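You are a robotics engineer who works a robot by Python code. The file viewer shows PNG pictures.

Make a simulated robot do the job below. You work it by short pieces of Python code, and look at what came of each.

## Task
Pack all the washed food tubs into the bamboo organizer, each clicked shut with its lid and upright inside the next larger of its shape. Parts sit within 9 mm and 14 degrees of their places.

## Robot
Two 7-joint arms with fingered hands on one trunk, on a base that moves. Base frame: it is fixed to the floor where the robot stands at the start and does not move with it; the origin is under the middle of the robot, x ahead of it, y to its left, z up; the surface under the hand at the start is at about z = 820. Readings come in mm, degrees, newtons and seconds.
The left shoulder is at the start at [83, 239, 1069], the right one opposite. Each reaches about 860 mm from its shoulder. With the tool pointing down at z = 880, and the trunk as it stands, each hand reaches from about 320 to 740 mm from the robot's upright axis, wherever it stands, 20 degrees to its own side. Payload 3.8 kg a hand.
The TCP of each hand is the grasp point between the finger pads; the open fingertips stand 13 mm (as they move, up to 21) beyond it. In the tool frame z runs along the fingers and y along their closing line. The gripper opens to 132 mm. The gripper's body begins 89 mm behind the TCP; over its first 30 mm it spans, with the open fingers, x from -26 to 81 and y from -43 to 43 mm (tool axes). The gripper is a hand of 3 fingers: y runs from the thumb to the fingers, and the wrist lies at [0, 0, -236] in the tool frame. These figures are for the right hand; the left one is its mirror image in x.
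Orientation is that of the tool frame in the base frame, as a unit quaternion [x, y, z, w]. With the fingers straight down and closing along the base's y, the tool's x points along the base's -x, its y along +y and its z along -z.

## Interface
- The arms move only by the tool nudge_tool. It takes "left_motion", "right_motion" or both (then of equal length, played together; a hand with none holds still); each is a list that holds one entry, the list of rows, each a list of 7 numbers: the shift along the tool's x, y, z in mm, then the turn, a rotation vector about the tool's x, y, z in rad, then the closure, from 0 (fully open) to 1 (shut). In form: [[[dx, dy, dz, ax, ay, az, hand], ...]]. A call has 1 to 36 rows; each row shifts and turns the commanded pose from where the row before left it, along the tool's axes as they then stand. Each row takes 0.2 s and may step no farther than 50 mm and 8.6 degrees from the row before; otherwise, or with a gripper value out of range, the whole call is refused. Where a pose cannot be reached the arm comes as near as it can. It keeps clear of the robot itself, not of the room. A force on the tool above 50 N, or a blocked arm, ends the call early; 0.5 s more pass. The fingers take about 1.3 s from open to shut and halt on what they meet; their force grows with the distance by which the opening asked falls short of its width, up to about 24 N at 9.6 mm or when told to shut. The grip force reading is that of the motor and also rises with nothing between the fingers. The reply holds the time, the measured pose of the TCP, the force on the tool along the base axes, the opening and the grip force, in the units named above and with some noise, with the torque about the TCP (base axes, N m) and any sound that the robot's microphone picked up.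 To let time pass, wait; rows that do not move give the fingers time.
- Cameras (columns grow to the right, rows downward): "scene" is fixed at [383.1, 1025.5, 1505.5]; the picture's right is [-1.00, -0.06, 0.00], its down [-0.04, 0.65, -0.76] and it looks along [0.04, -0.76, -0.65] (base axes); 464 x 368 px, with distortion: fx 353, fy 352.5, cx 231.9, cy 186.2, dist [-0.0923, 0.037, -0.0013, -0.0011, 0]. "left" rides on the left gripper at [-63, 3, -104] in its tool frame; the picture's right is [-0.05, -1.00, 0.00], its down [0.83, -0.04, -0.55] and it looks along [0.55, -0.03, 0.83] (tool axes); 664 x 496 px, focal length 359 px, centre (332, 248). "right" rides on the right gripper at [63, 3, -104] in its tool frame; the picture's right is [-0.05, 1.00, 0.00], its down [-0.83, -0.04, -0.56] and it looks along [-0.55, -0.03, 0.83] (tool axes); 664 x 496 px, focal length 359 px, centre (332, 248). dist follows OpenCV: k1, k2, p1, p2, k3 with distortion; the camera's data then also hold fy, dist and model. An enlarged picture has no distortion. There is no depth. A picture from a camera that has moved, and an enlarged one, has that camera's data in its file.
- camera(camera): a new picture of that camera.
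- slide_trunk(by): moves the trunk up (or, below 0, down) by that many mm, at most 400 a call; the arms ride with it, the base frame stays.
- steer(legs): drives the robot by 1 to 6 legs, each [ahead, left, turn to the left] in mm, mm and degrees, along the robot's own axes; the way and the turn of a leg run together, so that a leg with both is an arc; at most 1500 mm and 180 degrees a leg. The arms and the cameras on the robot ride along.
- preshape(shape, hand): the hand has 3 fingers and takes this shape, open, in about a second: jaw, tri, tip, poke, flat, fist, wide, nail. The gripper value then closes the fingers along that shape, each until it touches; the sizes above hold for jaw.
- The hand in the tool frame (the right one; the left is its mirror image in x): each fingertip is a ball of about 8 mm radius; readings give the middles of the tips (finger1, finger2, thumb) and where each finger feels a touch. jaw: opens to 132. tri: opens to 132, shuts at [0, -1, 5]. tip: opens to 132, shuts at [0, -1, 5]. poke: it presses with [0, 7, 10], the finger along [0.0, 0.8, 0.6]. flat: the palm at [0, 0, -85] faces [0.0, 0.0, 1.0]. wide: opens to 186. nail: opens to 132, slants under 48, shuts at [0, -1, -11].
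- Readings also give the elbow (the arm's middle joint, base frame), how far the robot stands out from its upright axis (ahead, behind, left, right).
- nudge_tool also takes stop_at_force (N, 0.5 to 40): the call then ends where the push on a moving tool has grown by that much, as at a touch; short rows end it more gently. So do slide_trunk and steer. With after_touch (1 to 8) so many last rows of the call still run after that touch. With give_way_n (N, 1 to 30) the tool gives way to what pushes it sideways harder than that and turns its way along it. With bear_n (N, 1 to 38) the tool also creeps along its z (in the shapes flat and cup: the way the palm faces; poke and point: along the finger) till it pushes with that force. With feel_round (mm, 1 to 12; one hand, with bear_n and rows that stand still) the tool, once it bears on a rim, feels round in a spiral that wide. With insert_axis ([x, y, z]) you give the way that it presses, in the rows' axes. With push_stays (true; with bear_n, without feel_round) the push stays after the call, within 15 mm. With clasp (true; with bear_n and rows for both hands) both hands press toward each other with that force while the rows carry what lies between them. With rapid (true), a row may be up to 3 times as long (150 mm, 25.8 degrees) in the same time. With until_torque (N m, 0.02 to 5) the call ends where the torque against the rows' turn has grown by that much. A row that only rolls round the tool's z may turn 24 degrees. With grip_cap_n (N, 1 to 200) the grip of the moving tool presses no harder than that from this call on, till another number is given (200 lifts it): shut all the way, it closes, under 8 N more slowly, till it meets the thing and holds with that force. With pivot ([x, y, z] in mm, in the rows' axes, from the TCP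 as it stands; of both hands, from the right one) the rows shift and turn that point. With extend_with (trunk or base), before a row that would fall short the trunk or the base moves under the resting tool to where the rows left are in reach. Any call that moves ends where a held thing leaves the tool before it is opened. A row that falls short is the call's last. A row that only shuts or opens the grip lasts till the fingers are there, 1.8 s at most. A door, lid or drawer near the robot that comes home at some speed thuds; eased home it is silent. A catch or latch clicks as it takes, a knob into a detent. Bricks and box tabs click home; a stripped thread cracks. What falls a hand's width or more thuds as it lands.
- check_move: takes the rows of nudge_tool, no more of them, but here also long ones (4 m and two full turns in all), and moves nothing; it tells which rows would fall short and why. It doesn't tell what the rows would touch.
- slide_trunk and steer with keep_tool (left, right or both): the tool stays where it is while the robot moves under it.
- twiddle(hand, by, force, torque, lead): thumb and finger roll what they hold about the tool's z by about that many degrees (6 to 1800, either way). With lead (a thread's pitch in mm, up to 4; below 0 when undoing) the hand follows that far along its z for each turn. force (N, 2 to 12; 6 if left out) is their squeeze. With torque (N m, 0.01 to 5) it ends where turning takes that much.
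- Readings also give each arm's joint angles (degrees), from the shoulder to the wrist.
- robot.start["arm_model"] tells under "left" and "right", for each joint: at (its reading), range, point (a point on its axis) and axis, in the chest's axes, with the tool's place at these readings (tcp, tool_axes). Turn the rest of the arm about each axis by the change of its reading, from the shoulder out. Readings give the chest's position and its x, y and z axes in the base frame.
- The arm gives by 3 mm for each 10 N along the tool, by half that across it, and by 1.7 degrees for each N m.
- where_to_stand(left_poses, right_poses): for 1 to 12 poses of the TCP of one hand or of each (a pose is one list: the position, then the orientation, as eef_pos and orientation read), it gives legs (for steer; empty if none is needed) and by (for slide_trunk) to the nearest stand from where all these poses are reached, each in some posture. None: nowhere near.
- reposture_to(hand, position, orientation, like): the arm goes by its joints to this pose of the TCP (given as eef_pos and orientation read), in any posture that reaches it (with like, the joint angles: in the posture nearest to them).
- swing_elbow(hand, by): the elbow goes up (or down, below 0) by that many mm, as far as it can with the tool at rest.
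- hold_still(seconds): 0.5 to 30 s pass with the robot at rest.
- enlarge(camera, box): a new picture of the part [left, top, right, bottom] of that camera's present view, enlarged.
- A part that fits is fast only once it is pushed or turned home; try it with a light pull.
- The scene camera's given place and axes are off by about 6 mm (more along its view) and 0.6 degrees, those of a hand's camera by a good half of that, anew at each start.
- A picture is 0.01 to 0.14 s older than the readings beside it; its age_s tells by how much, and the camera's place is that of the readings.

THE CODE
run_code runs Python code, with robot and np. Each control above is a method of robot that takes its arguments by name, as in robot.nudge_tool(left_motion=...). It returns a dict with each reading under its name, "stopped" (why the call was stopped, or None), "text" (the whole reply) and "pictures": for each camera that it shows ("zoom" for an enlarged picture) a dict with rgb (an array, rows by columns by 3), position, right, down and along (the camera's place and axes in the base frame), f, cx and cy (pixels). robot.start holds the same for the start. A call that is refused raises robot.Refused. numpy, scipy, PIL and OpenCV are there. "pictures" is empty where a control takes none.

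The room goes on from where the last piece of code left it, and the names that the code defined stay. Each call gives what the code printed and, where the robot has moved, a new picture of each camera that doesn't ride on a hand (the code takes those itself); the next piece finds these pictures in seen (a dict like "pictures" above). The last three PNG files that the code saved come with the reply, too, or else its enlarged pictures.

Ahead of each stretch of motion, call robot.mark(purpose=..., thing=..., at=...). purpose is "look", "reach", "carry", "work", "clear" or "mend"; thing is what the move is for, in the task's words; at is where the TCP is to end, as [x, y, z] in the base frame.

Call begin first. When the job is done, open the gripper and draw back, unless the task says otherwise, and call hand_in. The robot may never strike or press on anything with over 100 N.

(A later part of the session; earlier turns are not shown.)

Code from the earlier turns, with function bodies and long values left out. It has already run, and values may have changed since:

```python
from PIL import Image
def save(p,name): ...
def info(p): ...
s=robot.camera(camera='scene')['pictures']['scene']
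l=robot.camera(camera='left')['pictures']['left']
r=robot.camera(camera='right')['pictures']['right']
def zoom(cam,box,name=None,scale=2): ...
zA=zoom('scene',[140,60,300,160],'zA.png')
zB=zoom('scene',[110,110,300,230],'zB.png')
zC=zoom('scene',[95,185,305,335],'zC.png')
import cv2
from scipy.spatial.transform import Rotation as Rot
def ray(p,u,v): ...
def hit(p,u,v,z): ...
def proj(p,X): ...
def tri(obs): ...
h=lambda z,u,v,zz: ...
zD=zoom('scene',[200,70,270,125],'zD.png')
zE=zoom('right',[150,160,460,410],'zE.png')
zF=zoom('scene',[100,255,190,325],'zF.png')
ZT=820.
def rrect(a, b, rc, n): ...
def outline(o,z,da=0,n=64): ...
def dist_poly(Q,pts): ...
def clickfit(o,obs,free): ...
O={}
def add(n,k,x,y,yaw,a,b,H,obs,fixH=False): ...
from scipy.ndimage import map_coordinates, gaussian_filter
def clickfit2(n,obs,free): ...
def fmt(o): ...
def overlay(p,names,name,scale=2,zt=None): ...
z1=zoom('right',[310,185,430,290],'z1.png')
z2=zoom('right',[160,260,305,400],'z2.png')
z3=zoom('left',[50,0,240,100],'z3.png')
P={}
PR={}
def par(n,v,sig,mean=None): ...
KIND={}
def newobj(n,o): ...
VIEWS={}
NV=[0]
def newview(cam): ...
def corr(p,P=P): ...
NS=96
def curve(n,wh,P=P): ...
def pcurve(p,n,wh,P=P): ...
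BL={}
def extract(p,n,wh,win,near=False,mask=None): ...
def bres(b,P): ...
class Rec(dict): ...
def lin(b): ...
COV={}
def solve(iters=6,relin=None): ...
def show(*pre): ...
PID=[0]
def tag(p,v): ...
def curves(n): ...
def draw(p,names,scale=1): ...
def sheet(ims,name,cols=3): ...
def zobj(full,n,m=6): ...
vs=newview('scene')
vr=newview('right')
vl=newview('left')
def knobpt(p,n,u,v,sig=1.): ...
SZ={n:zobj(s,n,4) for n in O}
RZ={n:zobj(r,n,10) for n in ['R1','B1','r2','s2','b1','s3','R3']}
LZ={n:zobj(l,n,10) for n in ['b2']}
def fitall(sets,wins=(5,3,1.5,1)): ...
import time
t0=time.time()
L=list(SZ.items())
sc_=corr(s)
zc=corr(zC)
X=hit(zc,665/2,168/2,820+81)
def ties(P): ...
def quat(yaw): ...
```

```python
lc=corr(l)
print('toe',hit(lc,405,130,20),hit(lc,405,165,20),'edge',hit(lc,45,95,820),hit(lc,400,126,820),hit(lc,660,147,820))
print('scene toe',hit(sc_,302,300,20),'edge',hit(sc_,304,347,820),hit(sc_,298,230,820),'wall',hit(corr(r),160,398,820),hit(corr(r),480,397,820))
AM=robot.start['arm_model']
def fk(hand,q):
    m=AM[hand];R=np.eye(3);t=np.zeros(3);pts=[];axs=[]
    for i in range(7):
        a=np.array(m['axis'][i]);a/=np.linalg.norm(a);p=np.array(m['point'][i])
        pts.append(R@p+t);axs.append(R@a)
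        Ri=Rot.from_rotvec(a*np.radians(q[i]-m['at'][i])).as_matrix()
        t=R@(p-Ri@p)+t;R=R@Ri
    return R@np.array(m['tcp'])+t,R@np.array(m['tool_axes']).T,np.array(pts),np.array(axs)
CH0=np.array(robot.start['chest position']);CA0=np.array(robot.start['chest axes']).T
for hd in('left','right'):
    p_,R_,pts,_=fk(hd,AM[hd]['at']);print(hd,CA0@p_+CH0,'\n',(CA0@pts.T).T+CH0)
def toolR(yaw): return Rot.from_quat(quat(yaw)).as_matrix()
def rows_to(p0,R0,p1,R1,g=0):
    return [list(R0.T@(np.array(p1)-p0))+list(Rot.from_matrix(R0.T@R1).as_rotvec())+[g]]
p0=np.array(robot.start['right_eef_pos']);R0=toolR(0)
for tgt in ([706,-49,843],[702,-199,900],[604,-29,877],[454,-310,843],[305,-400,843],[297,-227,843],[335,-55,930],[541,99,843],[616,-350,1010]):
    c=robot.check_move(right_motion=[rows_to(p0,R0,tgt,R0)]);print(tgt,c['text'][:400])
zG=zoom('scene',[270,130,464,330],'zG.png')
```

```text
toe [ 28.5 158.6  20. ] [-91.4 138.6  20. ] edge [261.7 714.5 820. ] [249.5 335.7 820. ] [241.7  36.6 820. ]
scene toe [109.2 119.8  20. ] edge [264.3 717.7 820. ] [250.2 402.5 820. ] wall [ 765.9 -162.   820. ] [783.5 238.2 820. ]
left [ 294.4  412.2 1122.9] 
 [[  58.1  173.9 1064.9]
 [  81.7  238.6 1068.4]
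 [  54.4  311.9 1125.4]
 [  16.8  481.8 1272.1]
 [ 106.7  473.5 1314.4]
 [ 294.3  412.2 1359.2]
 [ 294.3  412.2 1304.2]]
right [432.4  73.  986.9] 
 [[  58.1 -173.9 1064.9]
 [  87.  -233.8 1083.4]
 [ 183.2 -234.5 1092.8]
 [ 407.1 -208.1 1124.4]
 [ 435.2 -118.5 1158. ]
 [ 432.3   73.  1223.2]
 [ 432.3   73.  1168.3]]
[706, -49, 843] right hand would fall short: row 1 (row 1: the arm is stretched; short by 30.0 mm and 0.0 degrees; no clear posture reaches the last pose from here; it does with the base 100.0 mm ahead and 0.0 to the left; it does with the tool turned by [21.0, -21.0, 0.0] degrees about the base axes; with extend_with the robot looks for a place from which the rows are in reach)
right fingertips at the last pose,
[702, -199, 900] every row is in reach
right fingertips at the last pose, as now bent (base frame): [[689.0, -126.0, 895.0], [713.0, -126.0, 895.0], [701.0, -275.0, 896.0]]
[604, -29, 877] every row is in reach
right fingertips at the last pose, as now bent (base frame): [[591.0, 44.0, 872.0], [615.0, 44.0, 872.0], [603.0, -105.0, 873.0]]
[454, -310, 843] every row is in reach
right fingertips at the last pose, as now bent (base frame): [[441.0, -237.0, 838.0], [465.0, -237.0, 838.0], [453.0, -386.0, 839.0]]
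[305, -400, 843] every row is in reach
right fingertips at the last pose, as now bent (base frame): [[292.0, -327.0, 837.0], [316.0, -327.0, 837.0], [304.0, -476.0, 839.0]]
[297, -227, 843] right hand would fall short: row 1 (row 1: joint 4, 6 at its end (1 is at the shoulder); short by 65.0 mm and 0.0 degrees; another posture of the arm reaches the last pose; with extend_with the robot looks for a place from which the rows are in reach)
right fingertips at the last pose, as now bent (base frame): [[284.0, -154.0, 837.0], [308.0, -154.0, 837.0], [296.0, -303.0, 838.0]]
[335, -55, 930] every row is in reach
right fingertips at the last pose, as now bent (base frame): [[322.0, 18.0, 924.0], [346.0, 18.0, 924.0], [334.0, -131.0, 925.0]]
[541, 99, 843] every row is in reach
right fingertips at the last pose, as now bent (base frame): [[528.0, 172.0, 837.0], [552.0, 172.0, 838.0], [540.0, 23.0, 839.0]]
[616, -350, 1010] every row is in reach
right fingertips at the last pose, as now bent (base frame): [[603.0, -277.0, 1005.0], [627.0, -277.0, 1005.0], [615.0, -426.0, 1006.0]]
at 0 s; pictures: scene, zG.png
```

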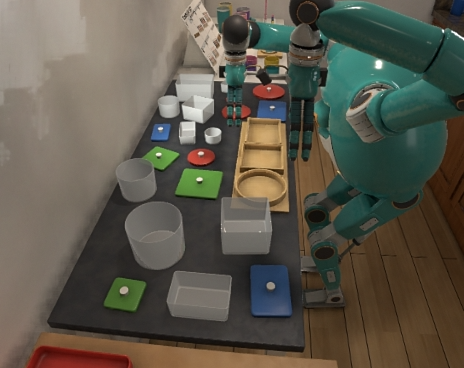

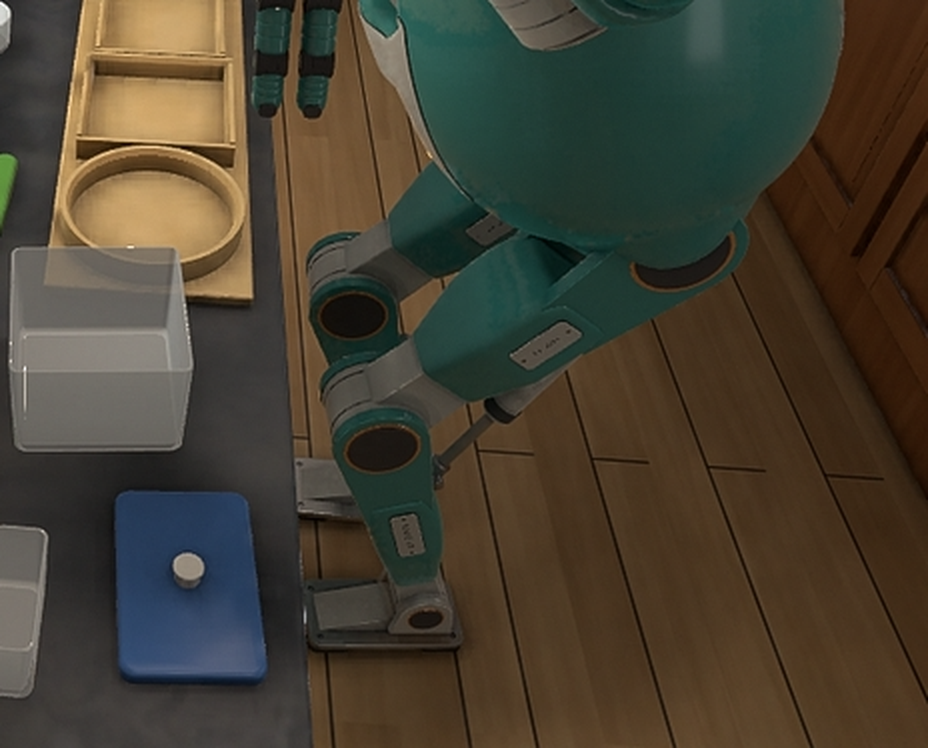

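```python
ST=dict(robot.start);G={'left':0.,'right':0.};LOG=[]
def upd(res):
    ST.update({k:v for k,v in res.items() if k not in('pictures',)});return res
def pose(hand): return np.array(ST[hand+'_eef_pos'],float),Rot.from_quat(ST[hand+'_orientation']).as_matrix()
def yawof(R):
    return np.degrees(np.arctan2(-R[0,1],R[1,1]))
def rep(hand):
    p,R=pose(hand);tl=R[:,2]
    print(hand,'t',ST['clock'],'pos',p,'yaw %.2f tilt %.2f %.2f'%(yawof(R),np.degrees(tl[0]),np.degrees(tl[1])),'F',ST[hand+'_contact_force'],'T',ST[hand+'_torque'],'gap',ST[hand+'_finger_gap'],'gf',ST[hand+'_grip_force'],'\n   tips',ST[hand+'_fingertips'],'q',ST[hand+'_joint angles'],'stopped',ST.get('stopped'))
def smooth_path(W,rad):
    W=[np.array(w,float) for w in W];W=[W[0]]+[w for a,w in zip(W[:-1],W[1:]) if np.linalg.norm(w-a)>1e-6];pts=[W[0]]
    for i in range(1,len(W)-1):
        a,b,c=W[i-1],W[i],W[i+1];la,lc=np.linalg.norm(b-a),np.linalg.norm(c-b)
        rr=rad[i-1] if isinstance(rad,(list,tuple)) else rad
        ra=min(rr,la*(.5 if i>1 else 1));rc=min(rr,lc*(.5 if i<len(W)-2 else 1))
        A=b+(a-b)/la*ra;C=b+(c-b)/lc*rc
        for t in np.linspace(0,1,12): pts.append((1-t)**2*A+2*t*(1-t)*b+t*t*C)
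    pts.append(W[-1]);pts=np.array(pts);S=np.r_[0,np.cumsum(np.linalg.norm(np.diff(pts,axis=0),axis=1))]
    return pts,S
def plan(hand,W,R1=None,g=None,v=45,acc=12,rad=40,rot=(0,1),gr=(0,1),n=None,start=None):
    p0,R0=start or pose(hand);pts,S=smooth_path([p0]+list(W),rad);L=S[-1]
    if R1 is None:R1=R0
    elif np.isscalar(R1):R1=toolR(R1)
    w=Rot.from_matrix(R1@R0.T).as_rotvec();g0=G[hand];g=g0 if g is None else g
    def prof(N):
        k=np.arange(N)+1.;st=np.minimum(np.minimum(k,N+1-k)*acc,v);return st
    N=n or 1
    while True:
        st=prof(N);u=np.cumsum(st)/st.sum()
        ur=np.clip((u-rot[0])/(rot[1]-rot[0]),0,1)
        if n or (st.sum()>=L and np.degrees(np.linalg.norm(w))*np.diff(np.r_[0,ur]).max()<8.2):break
        N+=1
    ug=np.clip((u-gr[0])/(gr[1]-gr[0]),0,1);rows=[];p,R=p0,R0
    for i in range(N):
        q=np.array([np.interp(u[i]*L,S,pts[:,j]) for j in range(3)]) if L>0 else p0
        Rn=Rot.from_rotvec(w*ur[i]).as_matrix()@R0
        rows.append([float(x) for x in list(R.T@(q-p))+list(Rot.from_matrix(R.T@Rn).as_rotvec())+[g0+(g-g0)*ug[i]]]);p,R=q,Rn
    return rows
def run(hand,rows,check=True,**kw):
    if check:
        c=robot.check_move(**{hand+'_motion':[rows]})
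        if 'every row is in reach' not in c['text']: print('NOT RUN',c['text'][:600]);raise RuntimeError('reach')
    res=upd(robot.nudge_tool(**{hand+'_motion':[rows]},**kw));G[hand]=rows[-1][6];LOG.append(res['text']);rep(hand)
    if res.get('sound') or 'click' in res['text'] or 'thud' in res['text']: print('SOUND',[x for x in res['text'].split('\n') if 'click' in x or 'thud' in x or 'sound' in x])
    return res
def go(hand,W,R1=None,g=None,kw={},**k): return run(hand,plan(hand,W,R1,g,**k),**kw)
def shot(cam):
    res=upd(robot.camera(camera=cam));p=tag(res['pictures'][cam],newview(cam) if cam!='scene' else vs)
    if cam!='scene': p['tool']=pose(cam)
    return p
def xy(n): return np.array([P[n+'.x'],P[n+'.y']])
robot.mark(purpose='reach',thing='smallest round lid',at=[454,-310,845])
res=go('right',[[450,-290,960],[454,-310,905]],0,.68,rad=150)
print(res['text'])
p1=shot('right');Image.fromarray(draw(p1,['r1','S1','r3','S2','B3','R2'],2)).save('o1.png')
```

```text
right t 2.9 pos [ 453.8 -310.9  905. ] yaw -0.00 tilt 0.00 0.11 F [0.4, -0.5, -0.3] T [0.01, 0.02, -0.01] gap 43.0 gf 0.1 
   tips [[11.3, 29.8, 5.1], [-11.6, 29.8, 5.2], [-0.2, -29.3, 4.5]] q [96.6, 91.5, -59.5, 115.8, 100.8, -91.3, -40.8] stopped None
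clock: 2.9
left_eef_pos: [295.7, 411.8, 1122.9]
left_orientation: [0.0, 1.0, 0.0, 0.0]
left_contact_force: [-0.3, -0.7, 0.2]
left_torque: [0.0, 0.01, -0.01]
left_finger_gap: 131.9
left_grip_force: 0.1
left_shape: jaw
left_fingertips: [[-11.6, 73.9, 5.3], [13.0, 74.0, 5.1], [-0.2, -75.8, 3.1]]
left_joint angles: [73.2, 140.0, -22.7, 111.0, -42.6, 102.9, -71.9]
left_elbow: [15.7, 479.2, 1271.1]
right_eef_pos: [453.8, -310.9, 905.0]
right_orientation: [0.0, 1.0, 0.001, 0.0]
right_contact_force: [0.4, -0.5, -0.3]
right_torque: [0.01, 0.02, -0.01]
right_finger_gap: 43.0
right_grip_force: 0.1
right_shape: jaw
right_fingertips: [[11.3, 29.8, 5.1], [-11.6, 29.8, 5.2], [-0.2, -29.3, 4.5]]
right_joint angles: [96.6, 91.5, -59.5, 115.8, 100.8, -91.3, -40.8]
right_elbow: [236.3, -519.5, 1128.8]
right joints allow a turn about the tool's z of: [210.0, -130.0]
trunk travel left (down, up): [-375.0, 107.0]
robot x, y, heading: [1.1, -0.9, 0.2]
stands out: [505.0, 280.0, 558.0, 589.0]
chest position: [41.8, -0.3, 1073.5]
chest axes: [[0.8921, 0.0, -0.4518], [0.0, 1.0, 0.0], [0.4518, 0.0, 0.8921]]
at 3 s; pictures: scene, o1.png
```

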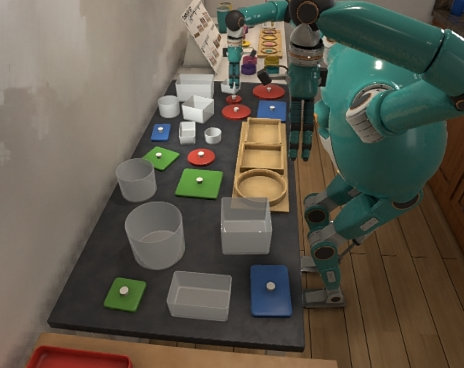

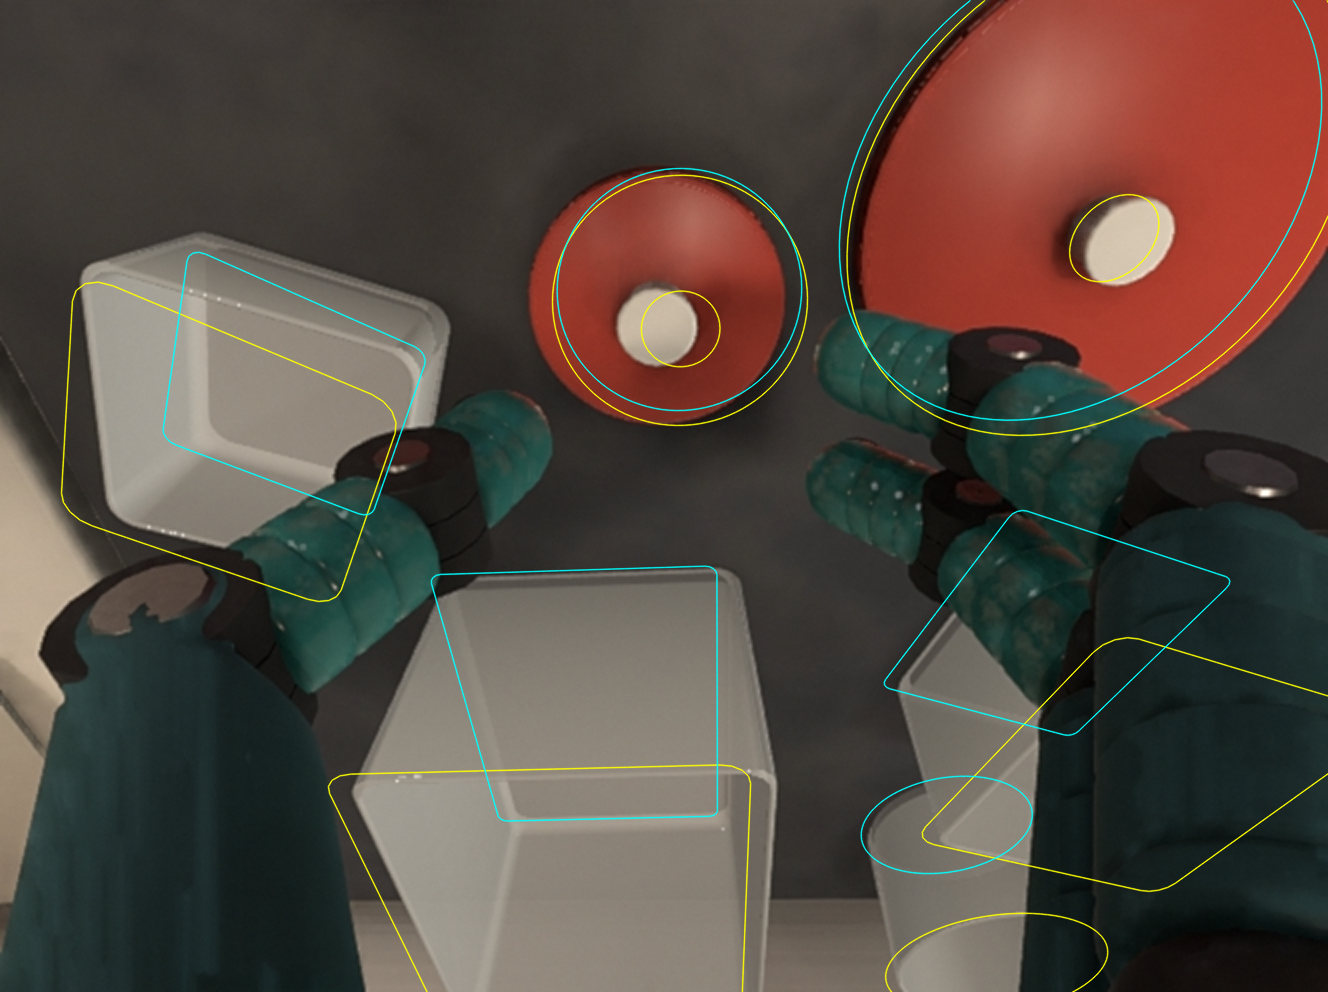

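```python
PR['ZT']=(820,4);PR['kH']=(23,3)
par('tapc',1.5,2);par('tapr',1.5,2);par('rbc',2,2);par('rbr',2,2)
def curve(n,wh,P=P):
    k=KIND[n];tub=n[0].isupper();bn=n.split('@')[0]
    o=dict(k=k,x=P[n+'.x'],y=P[n+'.y'],yaw=P.get(n+'.yaw',0),a=P[bn+'.a'],b=P.get(bn+'.b',0),rc=(P['rcT'] if tub else P['rcL']) if k!='c' else 0)
    z0=P[n+'.z'] if n+'.z' in P else P['ZT'];rad=0
    if tub:
        if wh=='t': X,N=outline(o,z0+P[bn+'.H'],0,NS)
        else:
            sfx='c' if k=='c' else 'r';rad=P['rb'+sfx];X,N=outline(o,z0+rad,-P['tap'+sfx]-rad,NS)
    elif wh=='k':
        X,N=outline(dict(o,k='c',a=P['kR']),z0+P['kH'],0,NS//2)
    else:
        rad=.3 if k=='c' else P['re'];H=P['lidHc'] if k=='c' else P['lidHr']
        X,N=outline(o,z0+H-rad if wh=='t' else z0+rad,-rad,NS)
    if n+'.tx' in P:
        Rt=Rot.from_rotvec(np.radians([P[n+'.tx'],P[n+'.ty'],0])).as_matrix();c=np.array([o['x'],o['y'],z0+18]);X=(X-c)@Rt.T+c;N=N@Rt.T
    return X,N,rad
for k in list(BL):
    if k[2]=='pt':BL.pop(k)
for b in BL.values(): b.pop('lin',None)
q=corr(p1)
P['r1.x'],P['r1.y']=hit(q,657/2,326/2,842)[:2]
c=np.array([hit(q,u/2,v/2,856)[:2] for u,v in[(78,262),(432,352),(108,522)]]);print(c)
P['S1.x'],P['S1.y']=(c[1]+c[2])/2;d=c[1]-c[0];P['S1.yaw']=np.degrees(np.arctan2(d[1],d[0]))-90;print(P['S1.yaw'])
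Z1={n:zobj(p1,n,22) for n in ['r1','S1','r3','B3']}
s1_=shot('scene');SZ2={n:zobj(s1_,n,4) for n in ['r3']}
fitall([Z1],(7,5,3));SZ2['S1']=zobj(s1_,'S1',4);SZ2['r1']=zobj(s1_,'r1',4)
fitall([SZ,RZ,LZ,Z1,SZ2],(3,1.5,1))
show('scene','right','left','ZT','tapc','tapr','rbc','rbr','step','stepH','marg','H1','kH','lidHc','lidHr',*O)
sheet([draw(p,[n]) for n,p in list(Z1.items())],'o1.png',2);sheet([draw(p,[n]) for n,p in list(SZ2.items())],'o2.png')
```

```text
[[ 428.4 -435.1]
 [ 451.9 -365.5]
 [ 494.  -460.7]]
-18.65869684233266
scene t0=-4.03±2.4 r0=-0.33±0.0 t1=0.24±2.0 r1=0.03±0.1 t2=-4.63±2.7 r2=0.31±0.1
right t0=-1.91±2.2 r0=0.25±0.1 t1=3.72±2.1 r1=0.21±0.1 t2=1.16±2.0 r2=-0.20±0.1
left t0=-0.81±2.2 r0=-0.35±0.3 t1=1.89±2.2 r1=0.00±0.2 t2=5.05±2.1 r2=-0.02±0.2
ZT =822.69±1.9
tapc =2.07±0.2
tapr =1.82±0.3
rbc =3.60±0.5
rbr =4.20±0.5
step =12.03±0.1
stepH =23.03±0.2
marg =3.18±0.1
H1 =35.26±0.9
kH =21.99±0.1
lidHc =9.69±0.2
lidHr =9.87±0.2
R1 x=511.70±2.2 y=-8.33±2.1 a=29.00±0.1 H=34.49±0.2
R2 x=700.57±2.3 y=-192.55±2.3 a=40.99±0.2 H=57.57±0.3
R3 x=703.62±2.3 y=268.85±2.2 a=52.94±0.2 H=80.48±0.3
R4 x=598.06±2.2 y=484.58±2.2 a=65.02±0.2 H=103.48±0.5
S2 x=583.25±2.3 y=-175.47±2.2 a=46.86±0.2 yaw=-22.38±0.4 H=60.59±0.3
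S3 x=388.75±2.2 y=431.29±2.1 a=59.02±0.2 yaw=3.56±0.3 H=83.81±0.4
B1 x=603.10±2.2 y=-25.86±2.2 a=49.91±0.2 yaw=97.36±0.2 b=27.86±0.2 H=34.03±0.2
B2 x=477.19±2.2 y=627.36±2.2 a=61.97±0.2 yaw=-2.94±0.2 b=39.96±0.2 H=57.04±0.3
B3 x=616.12±2.3 y=-341.03±2.2 a=73.91±0.2 yaw=-0.20±0.2 b=51.88±0.2 H=80.02±0.3
r2 x=540.16±2.2 y=101.52±2.1 a=44.19±0.1
r3 x=439.32±2.2 y=-207.35±2.2 a=56.20±0.1
r4 x=307.07±2.3 y=-393.85±2.3 a=68.21±0.2
s1 x=646.97±2.3 y=618.41±2.2 a=38.04±0.2 yaw=-6.29±0.3
s2 x=676.56±2.3 y=113.74±2.2 a=50.08±0.2 yaw=65.39±0.2
s3 x=528.71±2.2 y=233.34±2.1 a=62.12±0.2 yaw=-4.70±0.2
b1 x=704.41±2.3 y=-44.77±2.2 a=53.08±0.2 yaw=94.98±0.2 b=31.02±0.1
b2 x=328.54±2.2 y=588.76±2.2 a=65.16±0.2 yaw=91.89±0.2 b=43.11±0.1
b3 x=298.67±2.2 y=-223.08±2.2 a=77.14±0.2 yaw=85.55±0.2 b=55.13±0.1
S1 x=472.03±2.3 y=-409.55±2.3 a=35.00±0.2 yaw=-20.99±0.3 H=37.57±0.3
r1 x=454.07±2.3 y=-313.50±2.2 a=32.18±0.1
at 3 s; pictures: o1.png, o2.png
```

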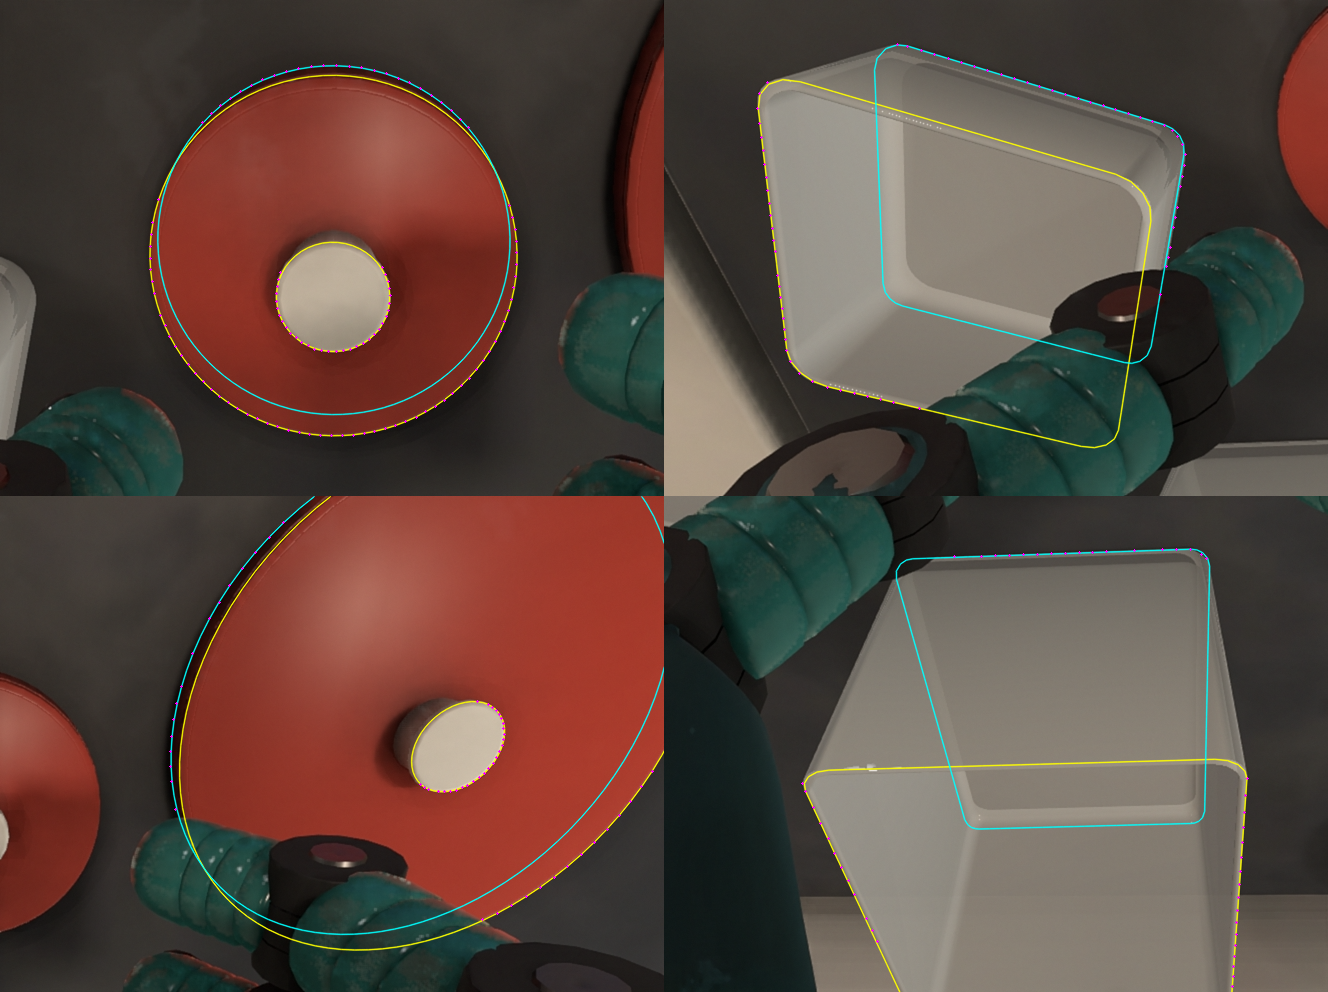

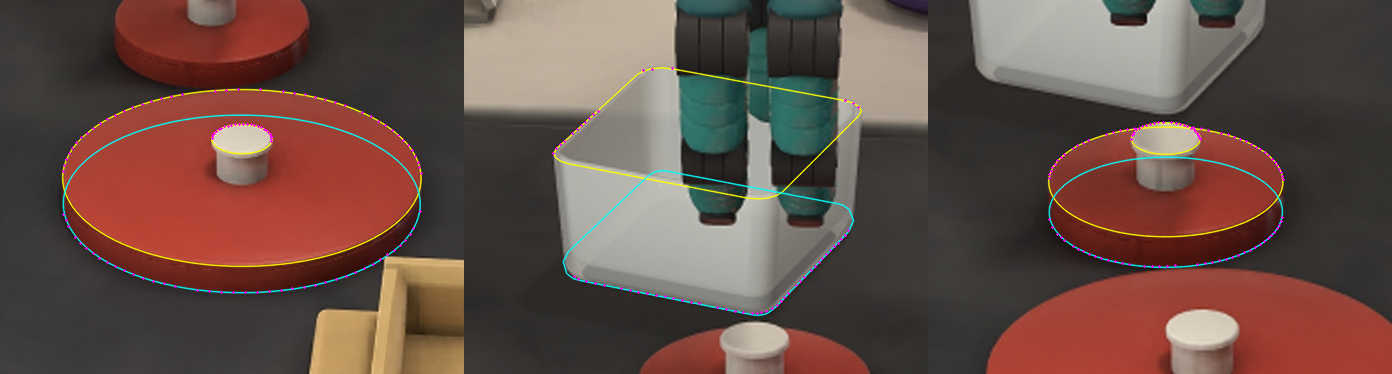

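```python
t=xy('r1')+[0,-1.5]
robot.mark(purpose='reach',thing='smallest round lid',at=[t[0],t[1],845])
go('right',[[t[0],t[1],880],[t[0],t[1],851]],0,.75,acc=8)
p2=shot('right')
Z2={n:zobj(p2,n,15) for n in ['r1']}
fitall([Z2],(3,1.5,1));show('right','ZT','r1')
def tipdraw(p,im,scale=1):
    q=corr(p);hand=VIEWS[p['v']];p0,R=pose(hand)
    for tp in ST[hand+'_fingertips']:
        X=p0+R@np.array(tp);uv=proj(q,X)[0];rr=8*q['f']/((X-q['position'])@q['along'])
        cv2.circle(im,tuple(np.round((uv+.5)*scale-.5).astype(int).tolist()),int(rr*scale),(255,255,255),1,cv2.LINE_AA)
    return im
Image.fromarray(tipdraw(Z2['r1'],draw(Z2['r1'],['r1'],2),2)).save('o1.png')
s2_=shot('scene');zz=tag(robot.enlarge(camera='scene',box=[210,70,260,110])['pictures']['zoom'],vs)
im=draw(zz,['r1'],2);q=corr(zz);p0,R=pose('right')
for tp in ST['right_fingertips']:
    X=p0+R@np.array(tp);uv=proj(q,X)[0];cv2.circle(im,tuple(np.round(uv*2+.5).astype(int).tolist()),int(16*q['f']/((X-q['position'])@q['along'])),(255,255,255),1,cv2.LINE_AA)
Image.fromarray(im).save('o2.png')
```

```text
right t 4.3 pos [ 453.9 -314.6  851.5] yaw -0.00 tilt 0.00 0.11 F [1.0, 0.7, -0.5] T [-0.03, 0.04, 0.04] gap 32.7 gf 0.1 
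   tips [[12.5, 24.3, 5.0], [-11.7, 24.8, 4.7], [-0.3, -24.9, 4.4]] q [90.5, 90.4, -61.8, 116.8, 95.4, -84.9, -40.7] stopped None
right t0=-1.91±2.2 r0=0.25±0.1 t1=3.72±2.1 r1=0.21±0.1 t2=1.16±2.0 r2=-0.20±0.1
ZT =822.69±1.9
r1 x=454.07±2.3 y=-313.50±2.2 a=32.18±0.1
at 4 s; pictures: scene, o1.png, o2.png
```

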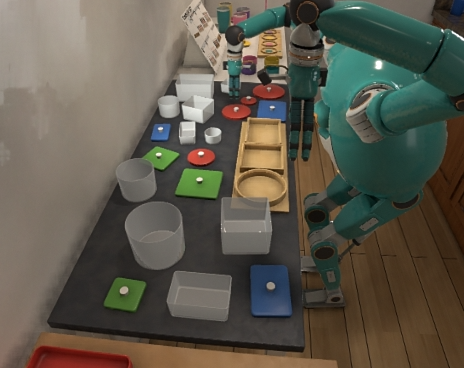

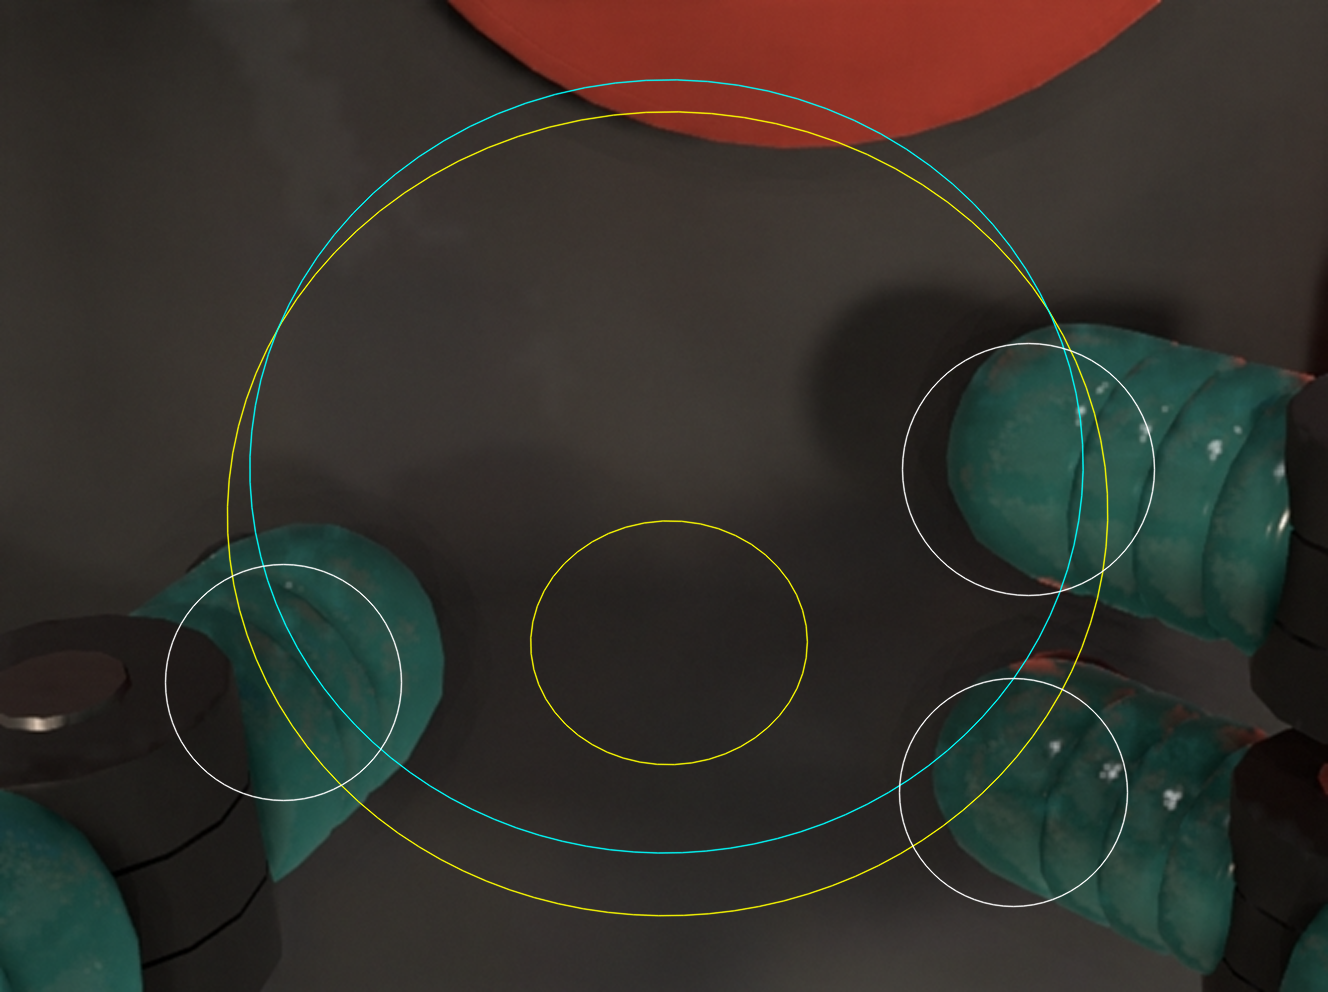

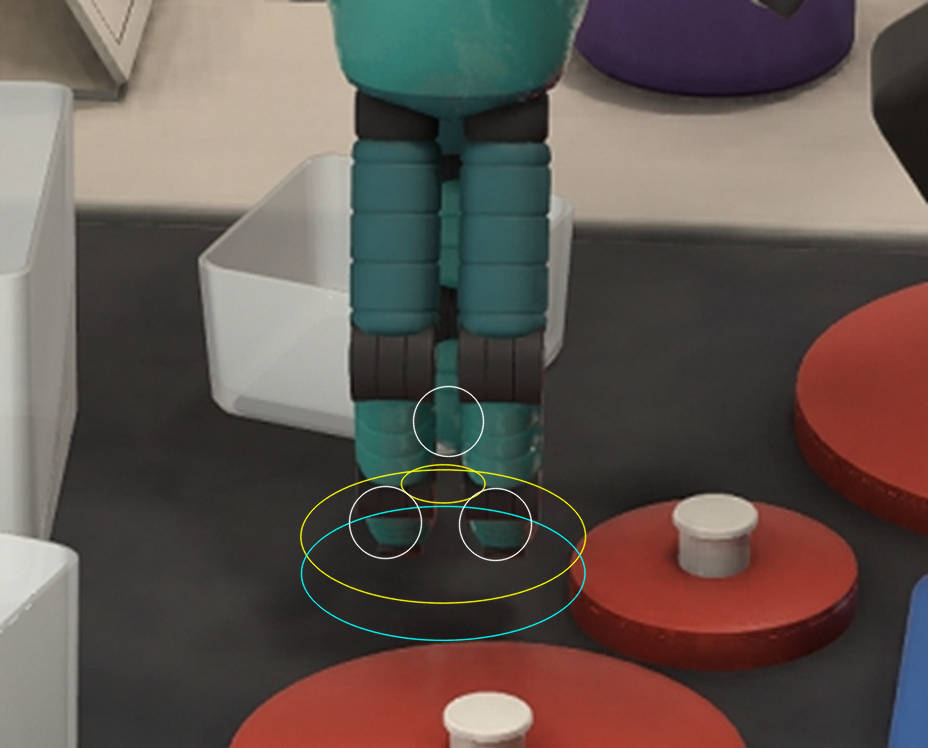

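```python
print(LOG[-1])
rows=plan('right',[[454,-315,880],[454,-315,851]],0,.75,acc=8,start=(np.array([453.8,-310.9,905.]),toolR(0)));print(np.round(rows,2).tolist())
Image.fromarray(draw(p2,['r1','S1','r3','r4'],2)).save('o1.png')
zz2=tag(robot.enlarge(camera='scene',box=[200,70,300,135])['pictures']['zoom'],vs)
Image.fromarray(draw(zz2,['r1','S1','r3','r4','b3'],2)).save('o2.png')
```

```text
clock: 4.3
left_eef_pos: [295.8, 411.8, 1122.9]
left_orientation: [0.0, 1.0, 0.0, 0.0]
left_contact_force: [0.6, 0.3, 0.9]
left_torque: [0.0, -0.01, -0.02]
left_finger_gap: 131.9
left_grip_force: 0.1
left_shape: jaw
left_fingertips: [[-11.6, 73.9, 5.3], [13.0, 74.0, 5.1], [-0.2, -75.8, 3.1]]
left_joint angles: [73.2, 140.0, -22.7, 111.0, -42.6, 102.9, -71.9]
left_elbow: [15.7, 479.2, 1271.1]
right_eef_pos: [453.9, -314.6, 851.5]
right_orientation: [0.0, 1.0, 0.001, 0.0]
right_contact_force: [1.0, 0.7, -0.5]
right_torque: [-0.03, 0.04, 0.04]
right_finger_gap: 32.7
right_grip_force: 0.1
right_shape: jaw
right_fingertips: [[12.5, 24.3, 5.0], [-11.7, 24.8, 4.7], [-0.3, -24.9, 4.4]]
right_joint angles: [90.5, 90.4, -61.8, 116.8, 95.4, -84.9, -40.7]
right_elbow: [240.2, -518.3, 1112.5]
right joints allow a turn about the tool's z of: [210.0, -130.0]
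trunk travel left (down, up): [-375.0, 107.0]
robot x, y, heading: [1.1, -0.9, 0.2]
stands out: [505.0, 280.0, 558.0, 592.0]
chest position: [41.8, -0.3, 1073.5]
chest axes: [[0.8921, 0.0, -0.4519], [0.0, 1.0, 0.0], [0.4519, 0.0, 0.8921]]
[[-0.04, -0.9, 5.96, 0.0, 0.0, 0.0, 0.75], [-0.07, -1.45, 11.96, 0.0, 0.0, 0.0, 0.75], [-0.06, -1.32, 18.02, 0.0, 0.0, 0.0, 0.75], [-0.02, -0.38, 12.04, 0.0, 0.0, 0.0, 0.75], [-0.0, -0.05, 6.02, 0.0, 0.0, 0.0, 0.75]]
at 4 s; pictures: o1.png, o2.png
```

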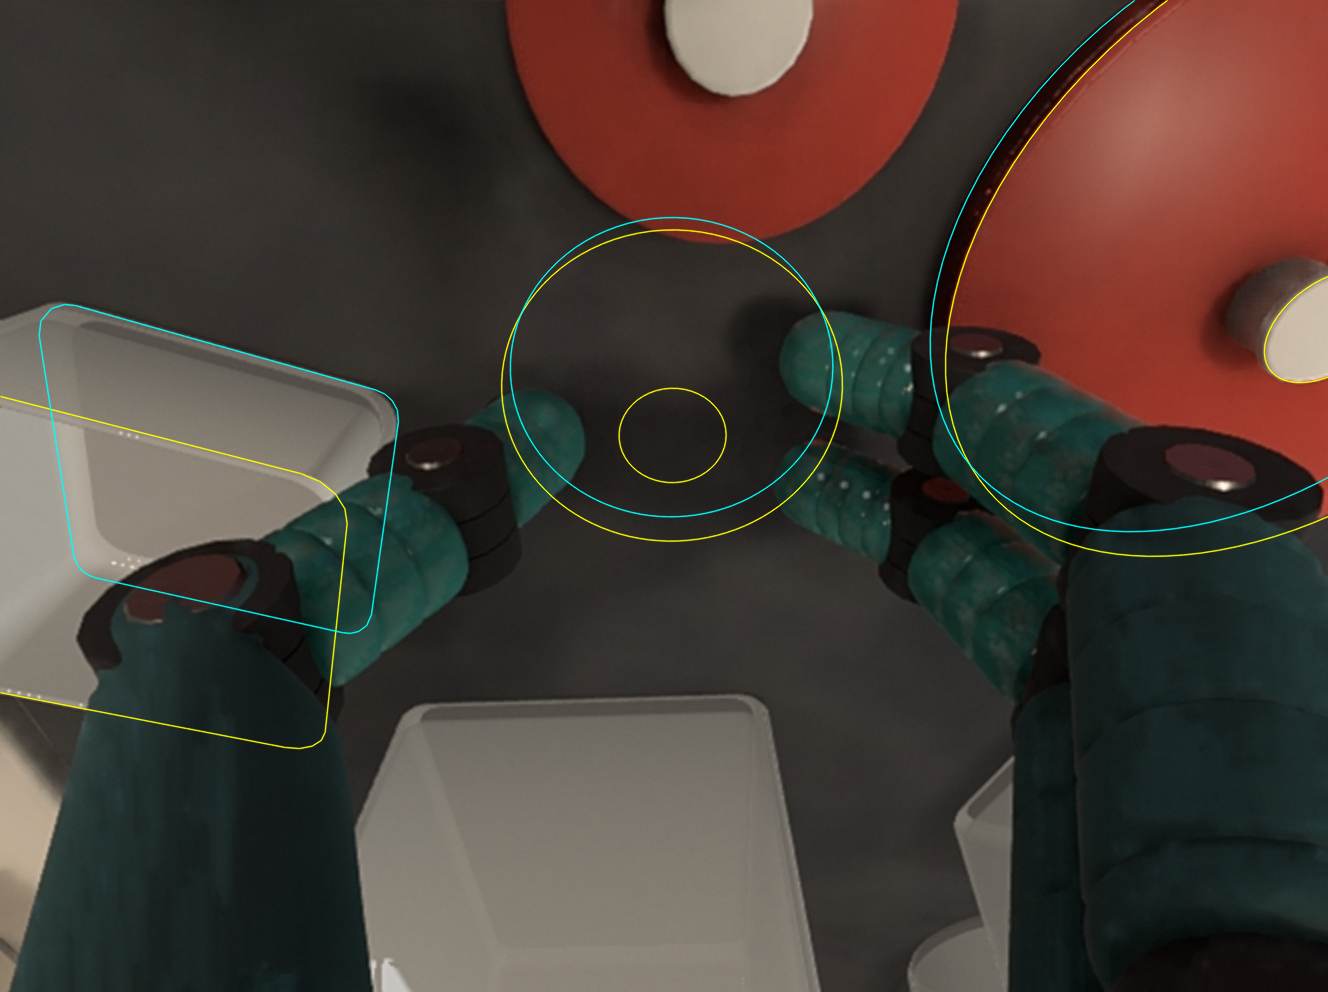

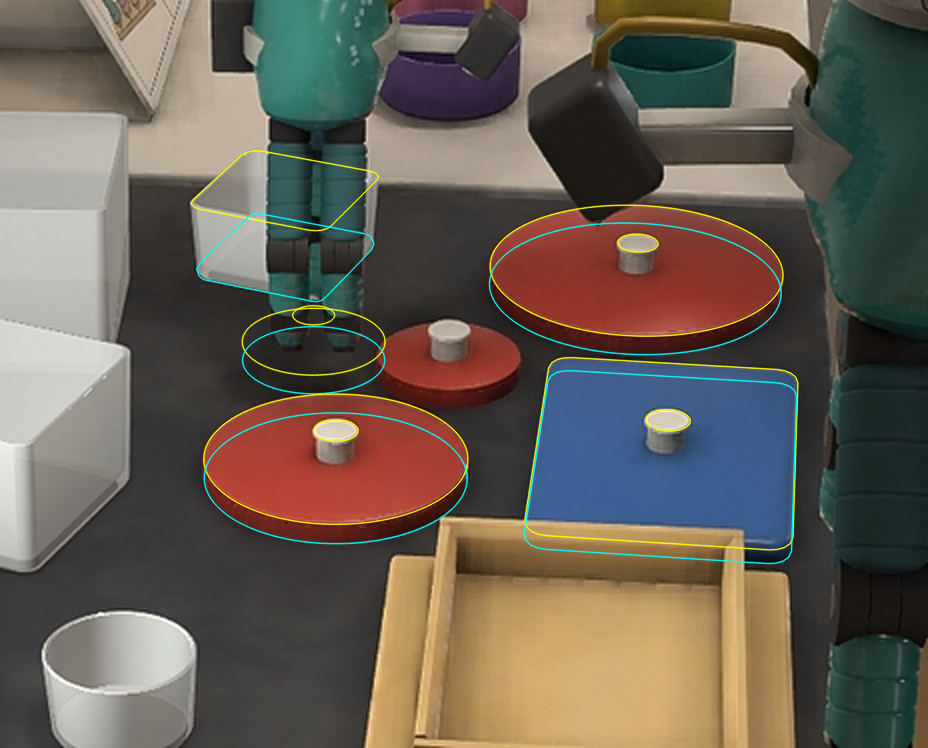

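```python
def moved(n,old,x,y,yaw=None):
    # keep what was seen of it before under another name
    KIND[old]=KIND[n]
    for k in('x','y','yaw'):
        if n+'.'+k in P: P[old+'.'+k]=P[n+'.'+k];PR[old+'.'+k]=PR[n+'.'+k]
    for key in list(BL):
        if key[1]==n:
            b=BL.pop(key);b['n']=old;b.pop('lin',None);BL[(key[0],old,key[2])]=b
    par(n+'.x',x,50);par(n+'.y',y,50)
    if yaw is not None: par(n+'.yaw',yaw,30)
for key in list(BL):
    if key[0]==Z2['r1']['id']:BL.pop(key)
X=hit(corr(zz2),449/2,328/2,P['ZT']+22);print(X)
moved('r1','r1@0',X[0],X[1])
Z1.pop('r1');SZ2.pop('r1')
Z3={n:zobj(p2,n,10) for n in ['r1','S1','r3']};SZ3={'r1':zobj(s2_,'r1',4)}
par('tipR',8,1.5)
p0,R=pose('right');TW=[p0+R@np.array(t) for t in [[12,24.5,5],[-12,24.5,5],[0,-24.9,4.3]]]
def tipres(P,p=Z2['r1'],TW=TW):
    q=corr(p,P);uv=proj(q,TW)*2+.5;k=2*q['f']/((np.array(TW)-q['position'])@q['along']);r_=P['tipR']
    return np.r_[(uv[0,0]-r_*k[0]-948)/k[0]/.5,(uv[1,0]-r_*k[1]-935)/k[1]/.5,(uv[2,0]+r_*k[2]-443)/k[2]/.5,(uv[0,1]-455)/k[0]/1.,(uv[1,1]-772)/k[1]/1.,(uv[2,1]-655)/k[2]/1.5]
BL[('tips','right','')]=dict(fn=tipres,c=5)
fitall([Z3,SZ3],(4,2,1));show('right','scene','ZT','tipR','r1','R1','R2');print(tipres(P))
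sheet([draw(p,[n]) for n,p in list(Z3.items())+list(SZ3.items())],'o1.png',2)
```

```text
[ 392.8 -303.   844.7]
right t0=-4.80±0.4 r0=0.24±0.1 t1=4.99±0.7 r1=0.22±0.1 t2=1.57±1.9 r2=-0.20±0.1
scene t0=-5.28±1.7 r0=-0.33±0.0 t1=-1.86±1.4 r1=0.04±0.1 t2=-3.59±2.2 r2=0.31±0.1
ZT =822.97±1.7
tipR =8.03±0.4
r1 x=393.78±1.1 y=-305.14±0.3 a=32.17±0.1
R1 x=512.90±1.1 y=-11.23±0.5 a=29.00±0.1 H=34.57±0.2
R2 x=701.88±1.2 y=-195.59±0.7 a=41.01±0.2 H=57.65±0.3
[ 0.  -0.2 -0.2 -0.   0.2  0.2]
at 4 s; pictures: o1.png
```

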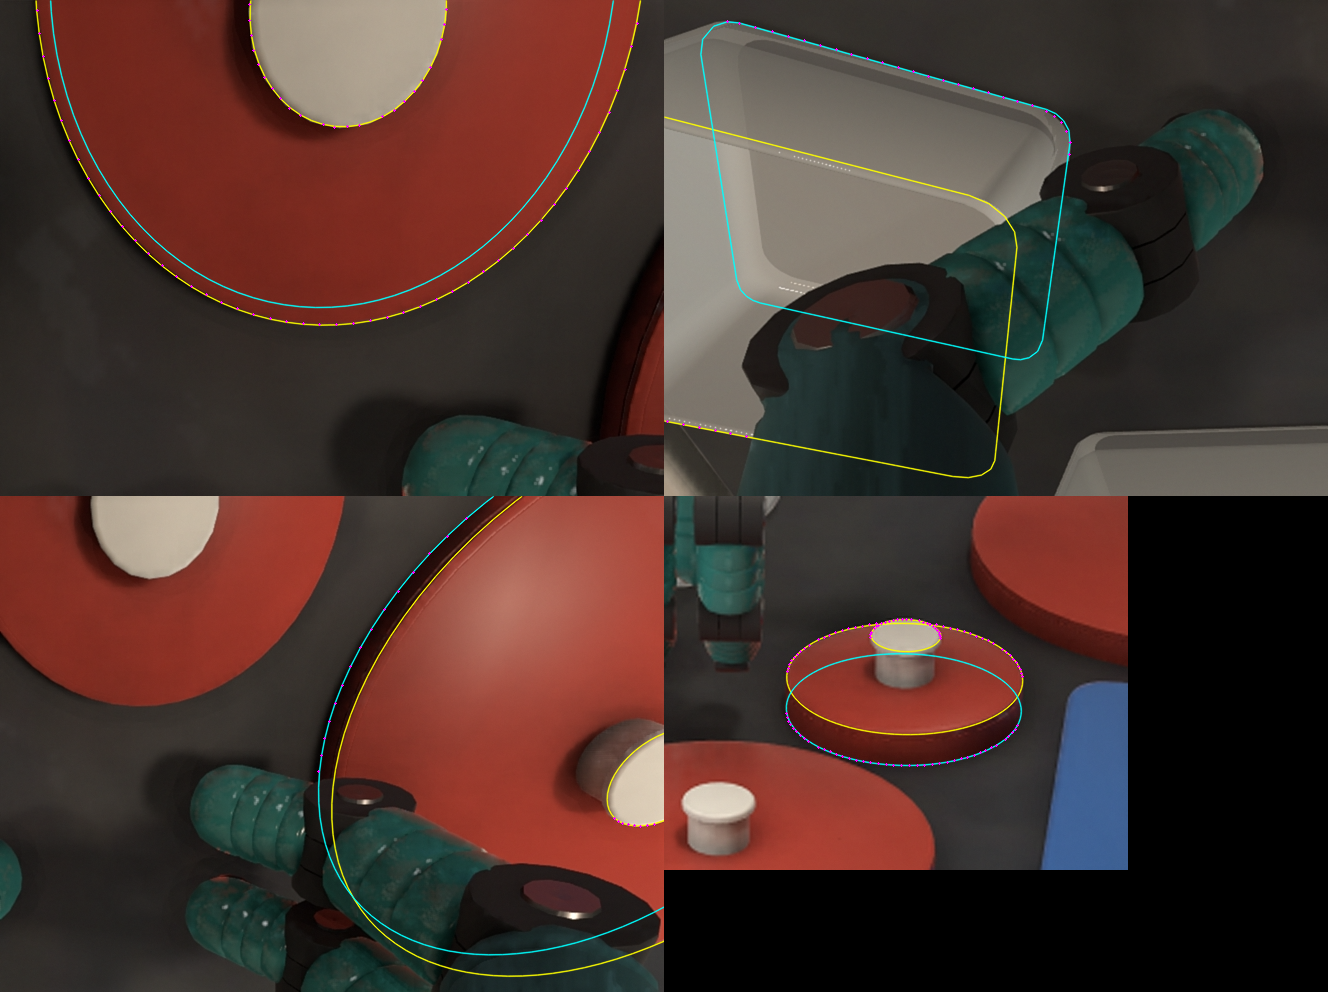

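```python
t=xy('r1')+[0,-1.5]
robot.mark(purpose='mend',thing='smallest round lid',at=[t[0],t[1],846])
go('right',[[440,-311,870],[t[0],t[1],872],[t[0],t[1],851]],0,.75,acc=8,rad=20)
def there(hand,n):
    p=shot(hand);z=zobj(p,n,10);old=xy(n).copy()
    for wh in curves(n): extract(z,n,wh,3)
    k=BL.get((z['id'],n,'k'));m=0 if k is None else len(k['idx'])
    d=np.nan if k is None else np.median(np.abs(bres(k,P)*k['sig']/k['sc']))
    print(n,'knob edge pts',m,'median off mm %.2f'%d);return z,(m>=10 and d<1.5)
z,ok=there('right','r1')
if ok:
    p0,R=pose('right')
    res=go('right',[[t[0],t[1],840]],0,v=1.2,acc=1.2,kw=dict(stop_at_force=2))
    print(res['text'][:300])
Image.fromarray(draw(z,['r1'],2)).save('o1.png')
```

```text
right t 6.1 pos [ 393.3 -307.7  850.3] yaw -0.12 tilt 0.11 -0.57 F [-0.4, -0.9, 0.7] T [0.02, -0.03, -0.03] gap 33.4 gf 0.1 
   tips [[12.5, 24.3, 5.0], [-11.7, 24.8, 4.7], [-0.3, -24.9, 4.4]] q [89.3, 97.5, -62.4, 130.3, 95.9, -81.4, -33.8] stopped None
r1 knob edge pts 31 median off mm 1.12
right t 8.2 pos [ 393.5 -306.7  845.8] yaw -0.11 tilt 0.00 0.00 F [0.1, -0.4, 0.0] T [0.01, 0.0, 0.0] gap 32.9 gf 0.1 
   tips [[11.9, 24.2, 5.5], [-11.4, 23.8, 4.9], [-0.3, -24.9, 4.4]] q [88.5, 97.4, -62.7, 130.1, 95.4, -80.3, -34.1] stopped stopped in row 8 (right hand): the force on the tool changed by as much as was asked; the commanded pose now lies on the row's line, as far along as the tool got
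clock: 8.2
left_eef_pos: [295.7, 411.8, 1122.8]
left_orientation: [0.0, 1.0, 0.0, 0.0]
left_contact_force: [1.1, 0.3, 0.5]
left_torque: [-0.03, -0.01, -0.01]
left_finger_gap: 131.9
left_grip_force: 0.1
left_shape: jaw
left_fingertips: [[-11.6, 73.9, 5.3], [13.0, 74.0, 5.1], [-0.2, -75.8, 3.1]]
left_
at 8 s; pictures: scene, o1.png
```

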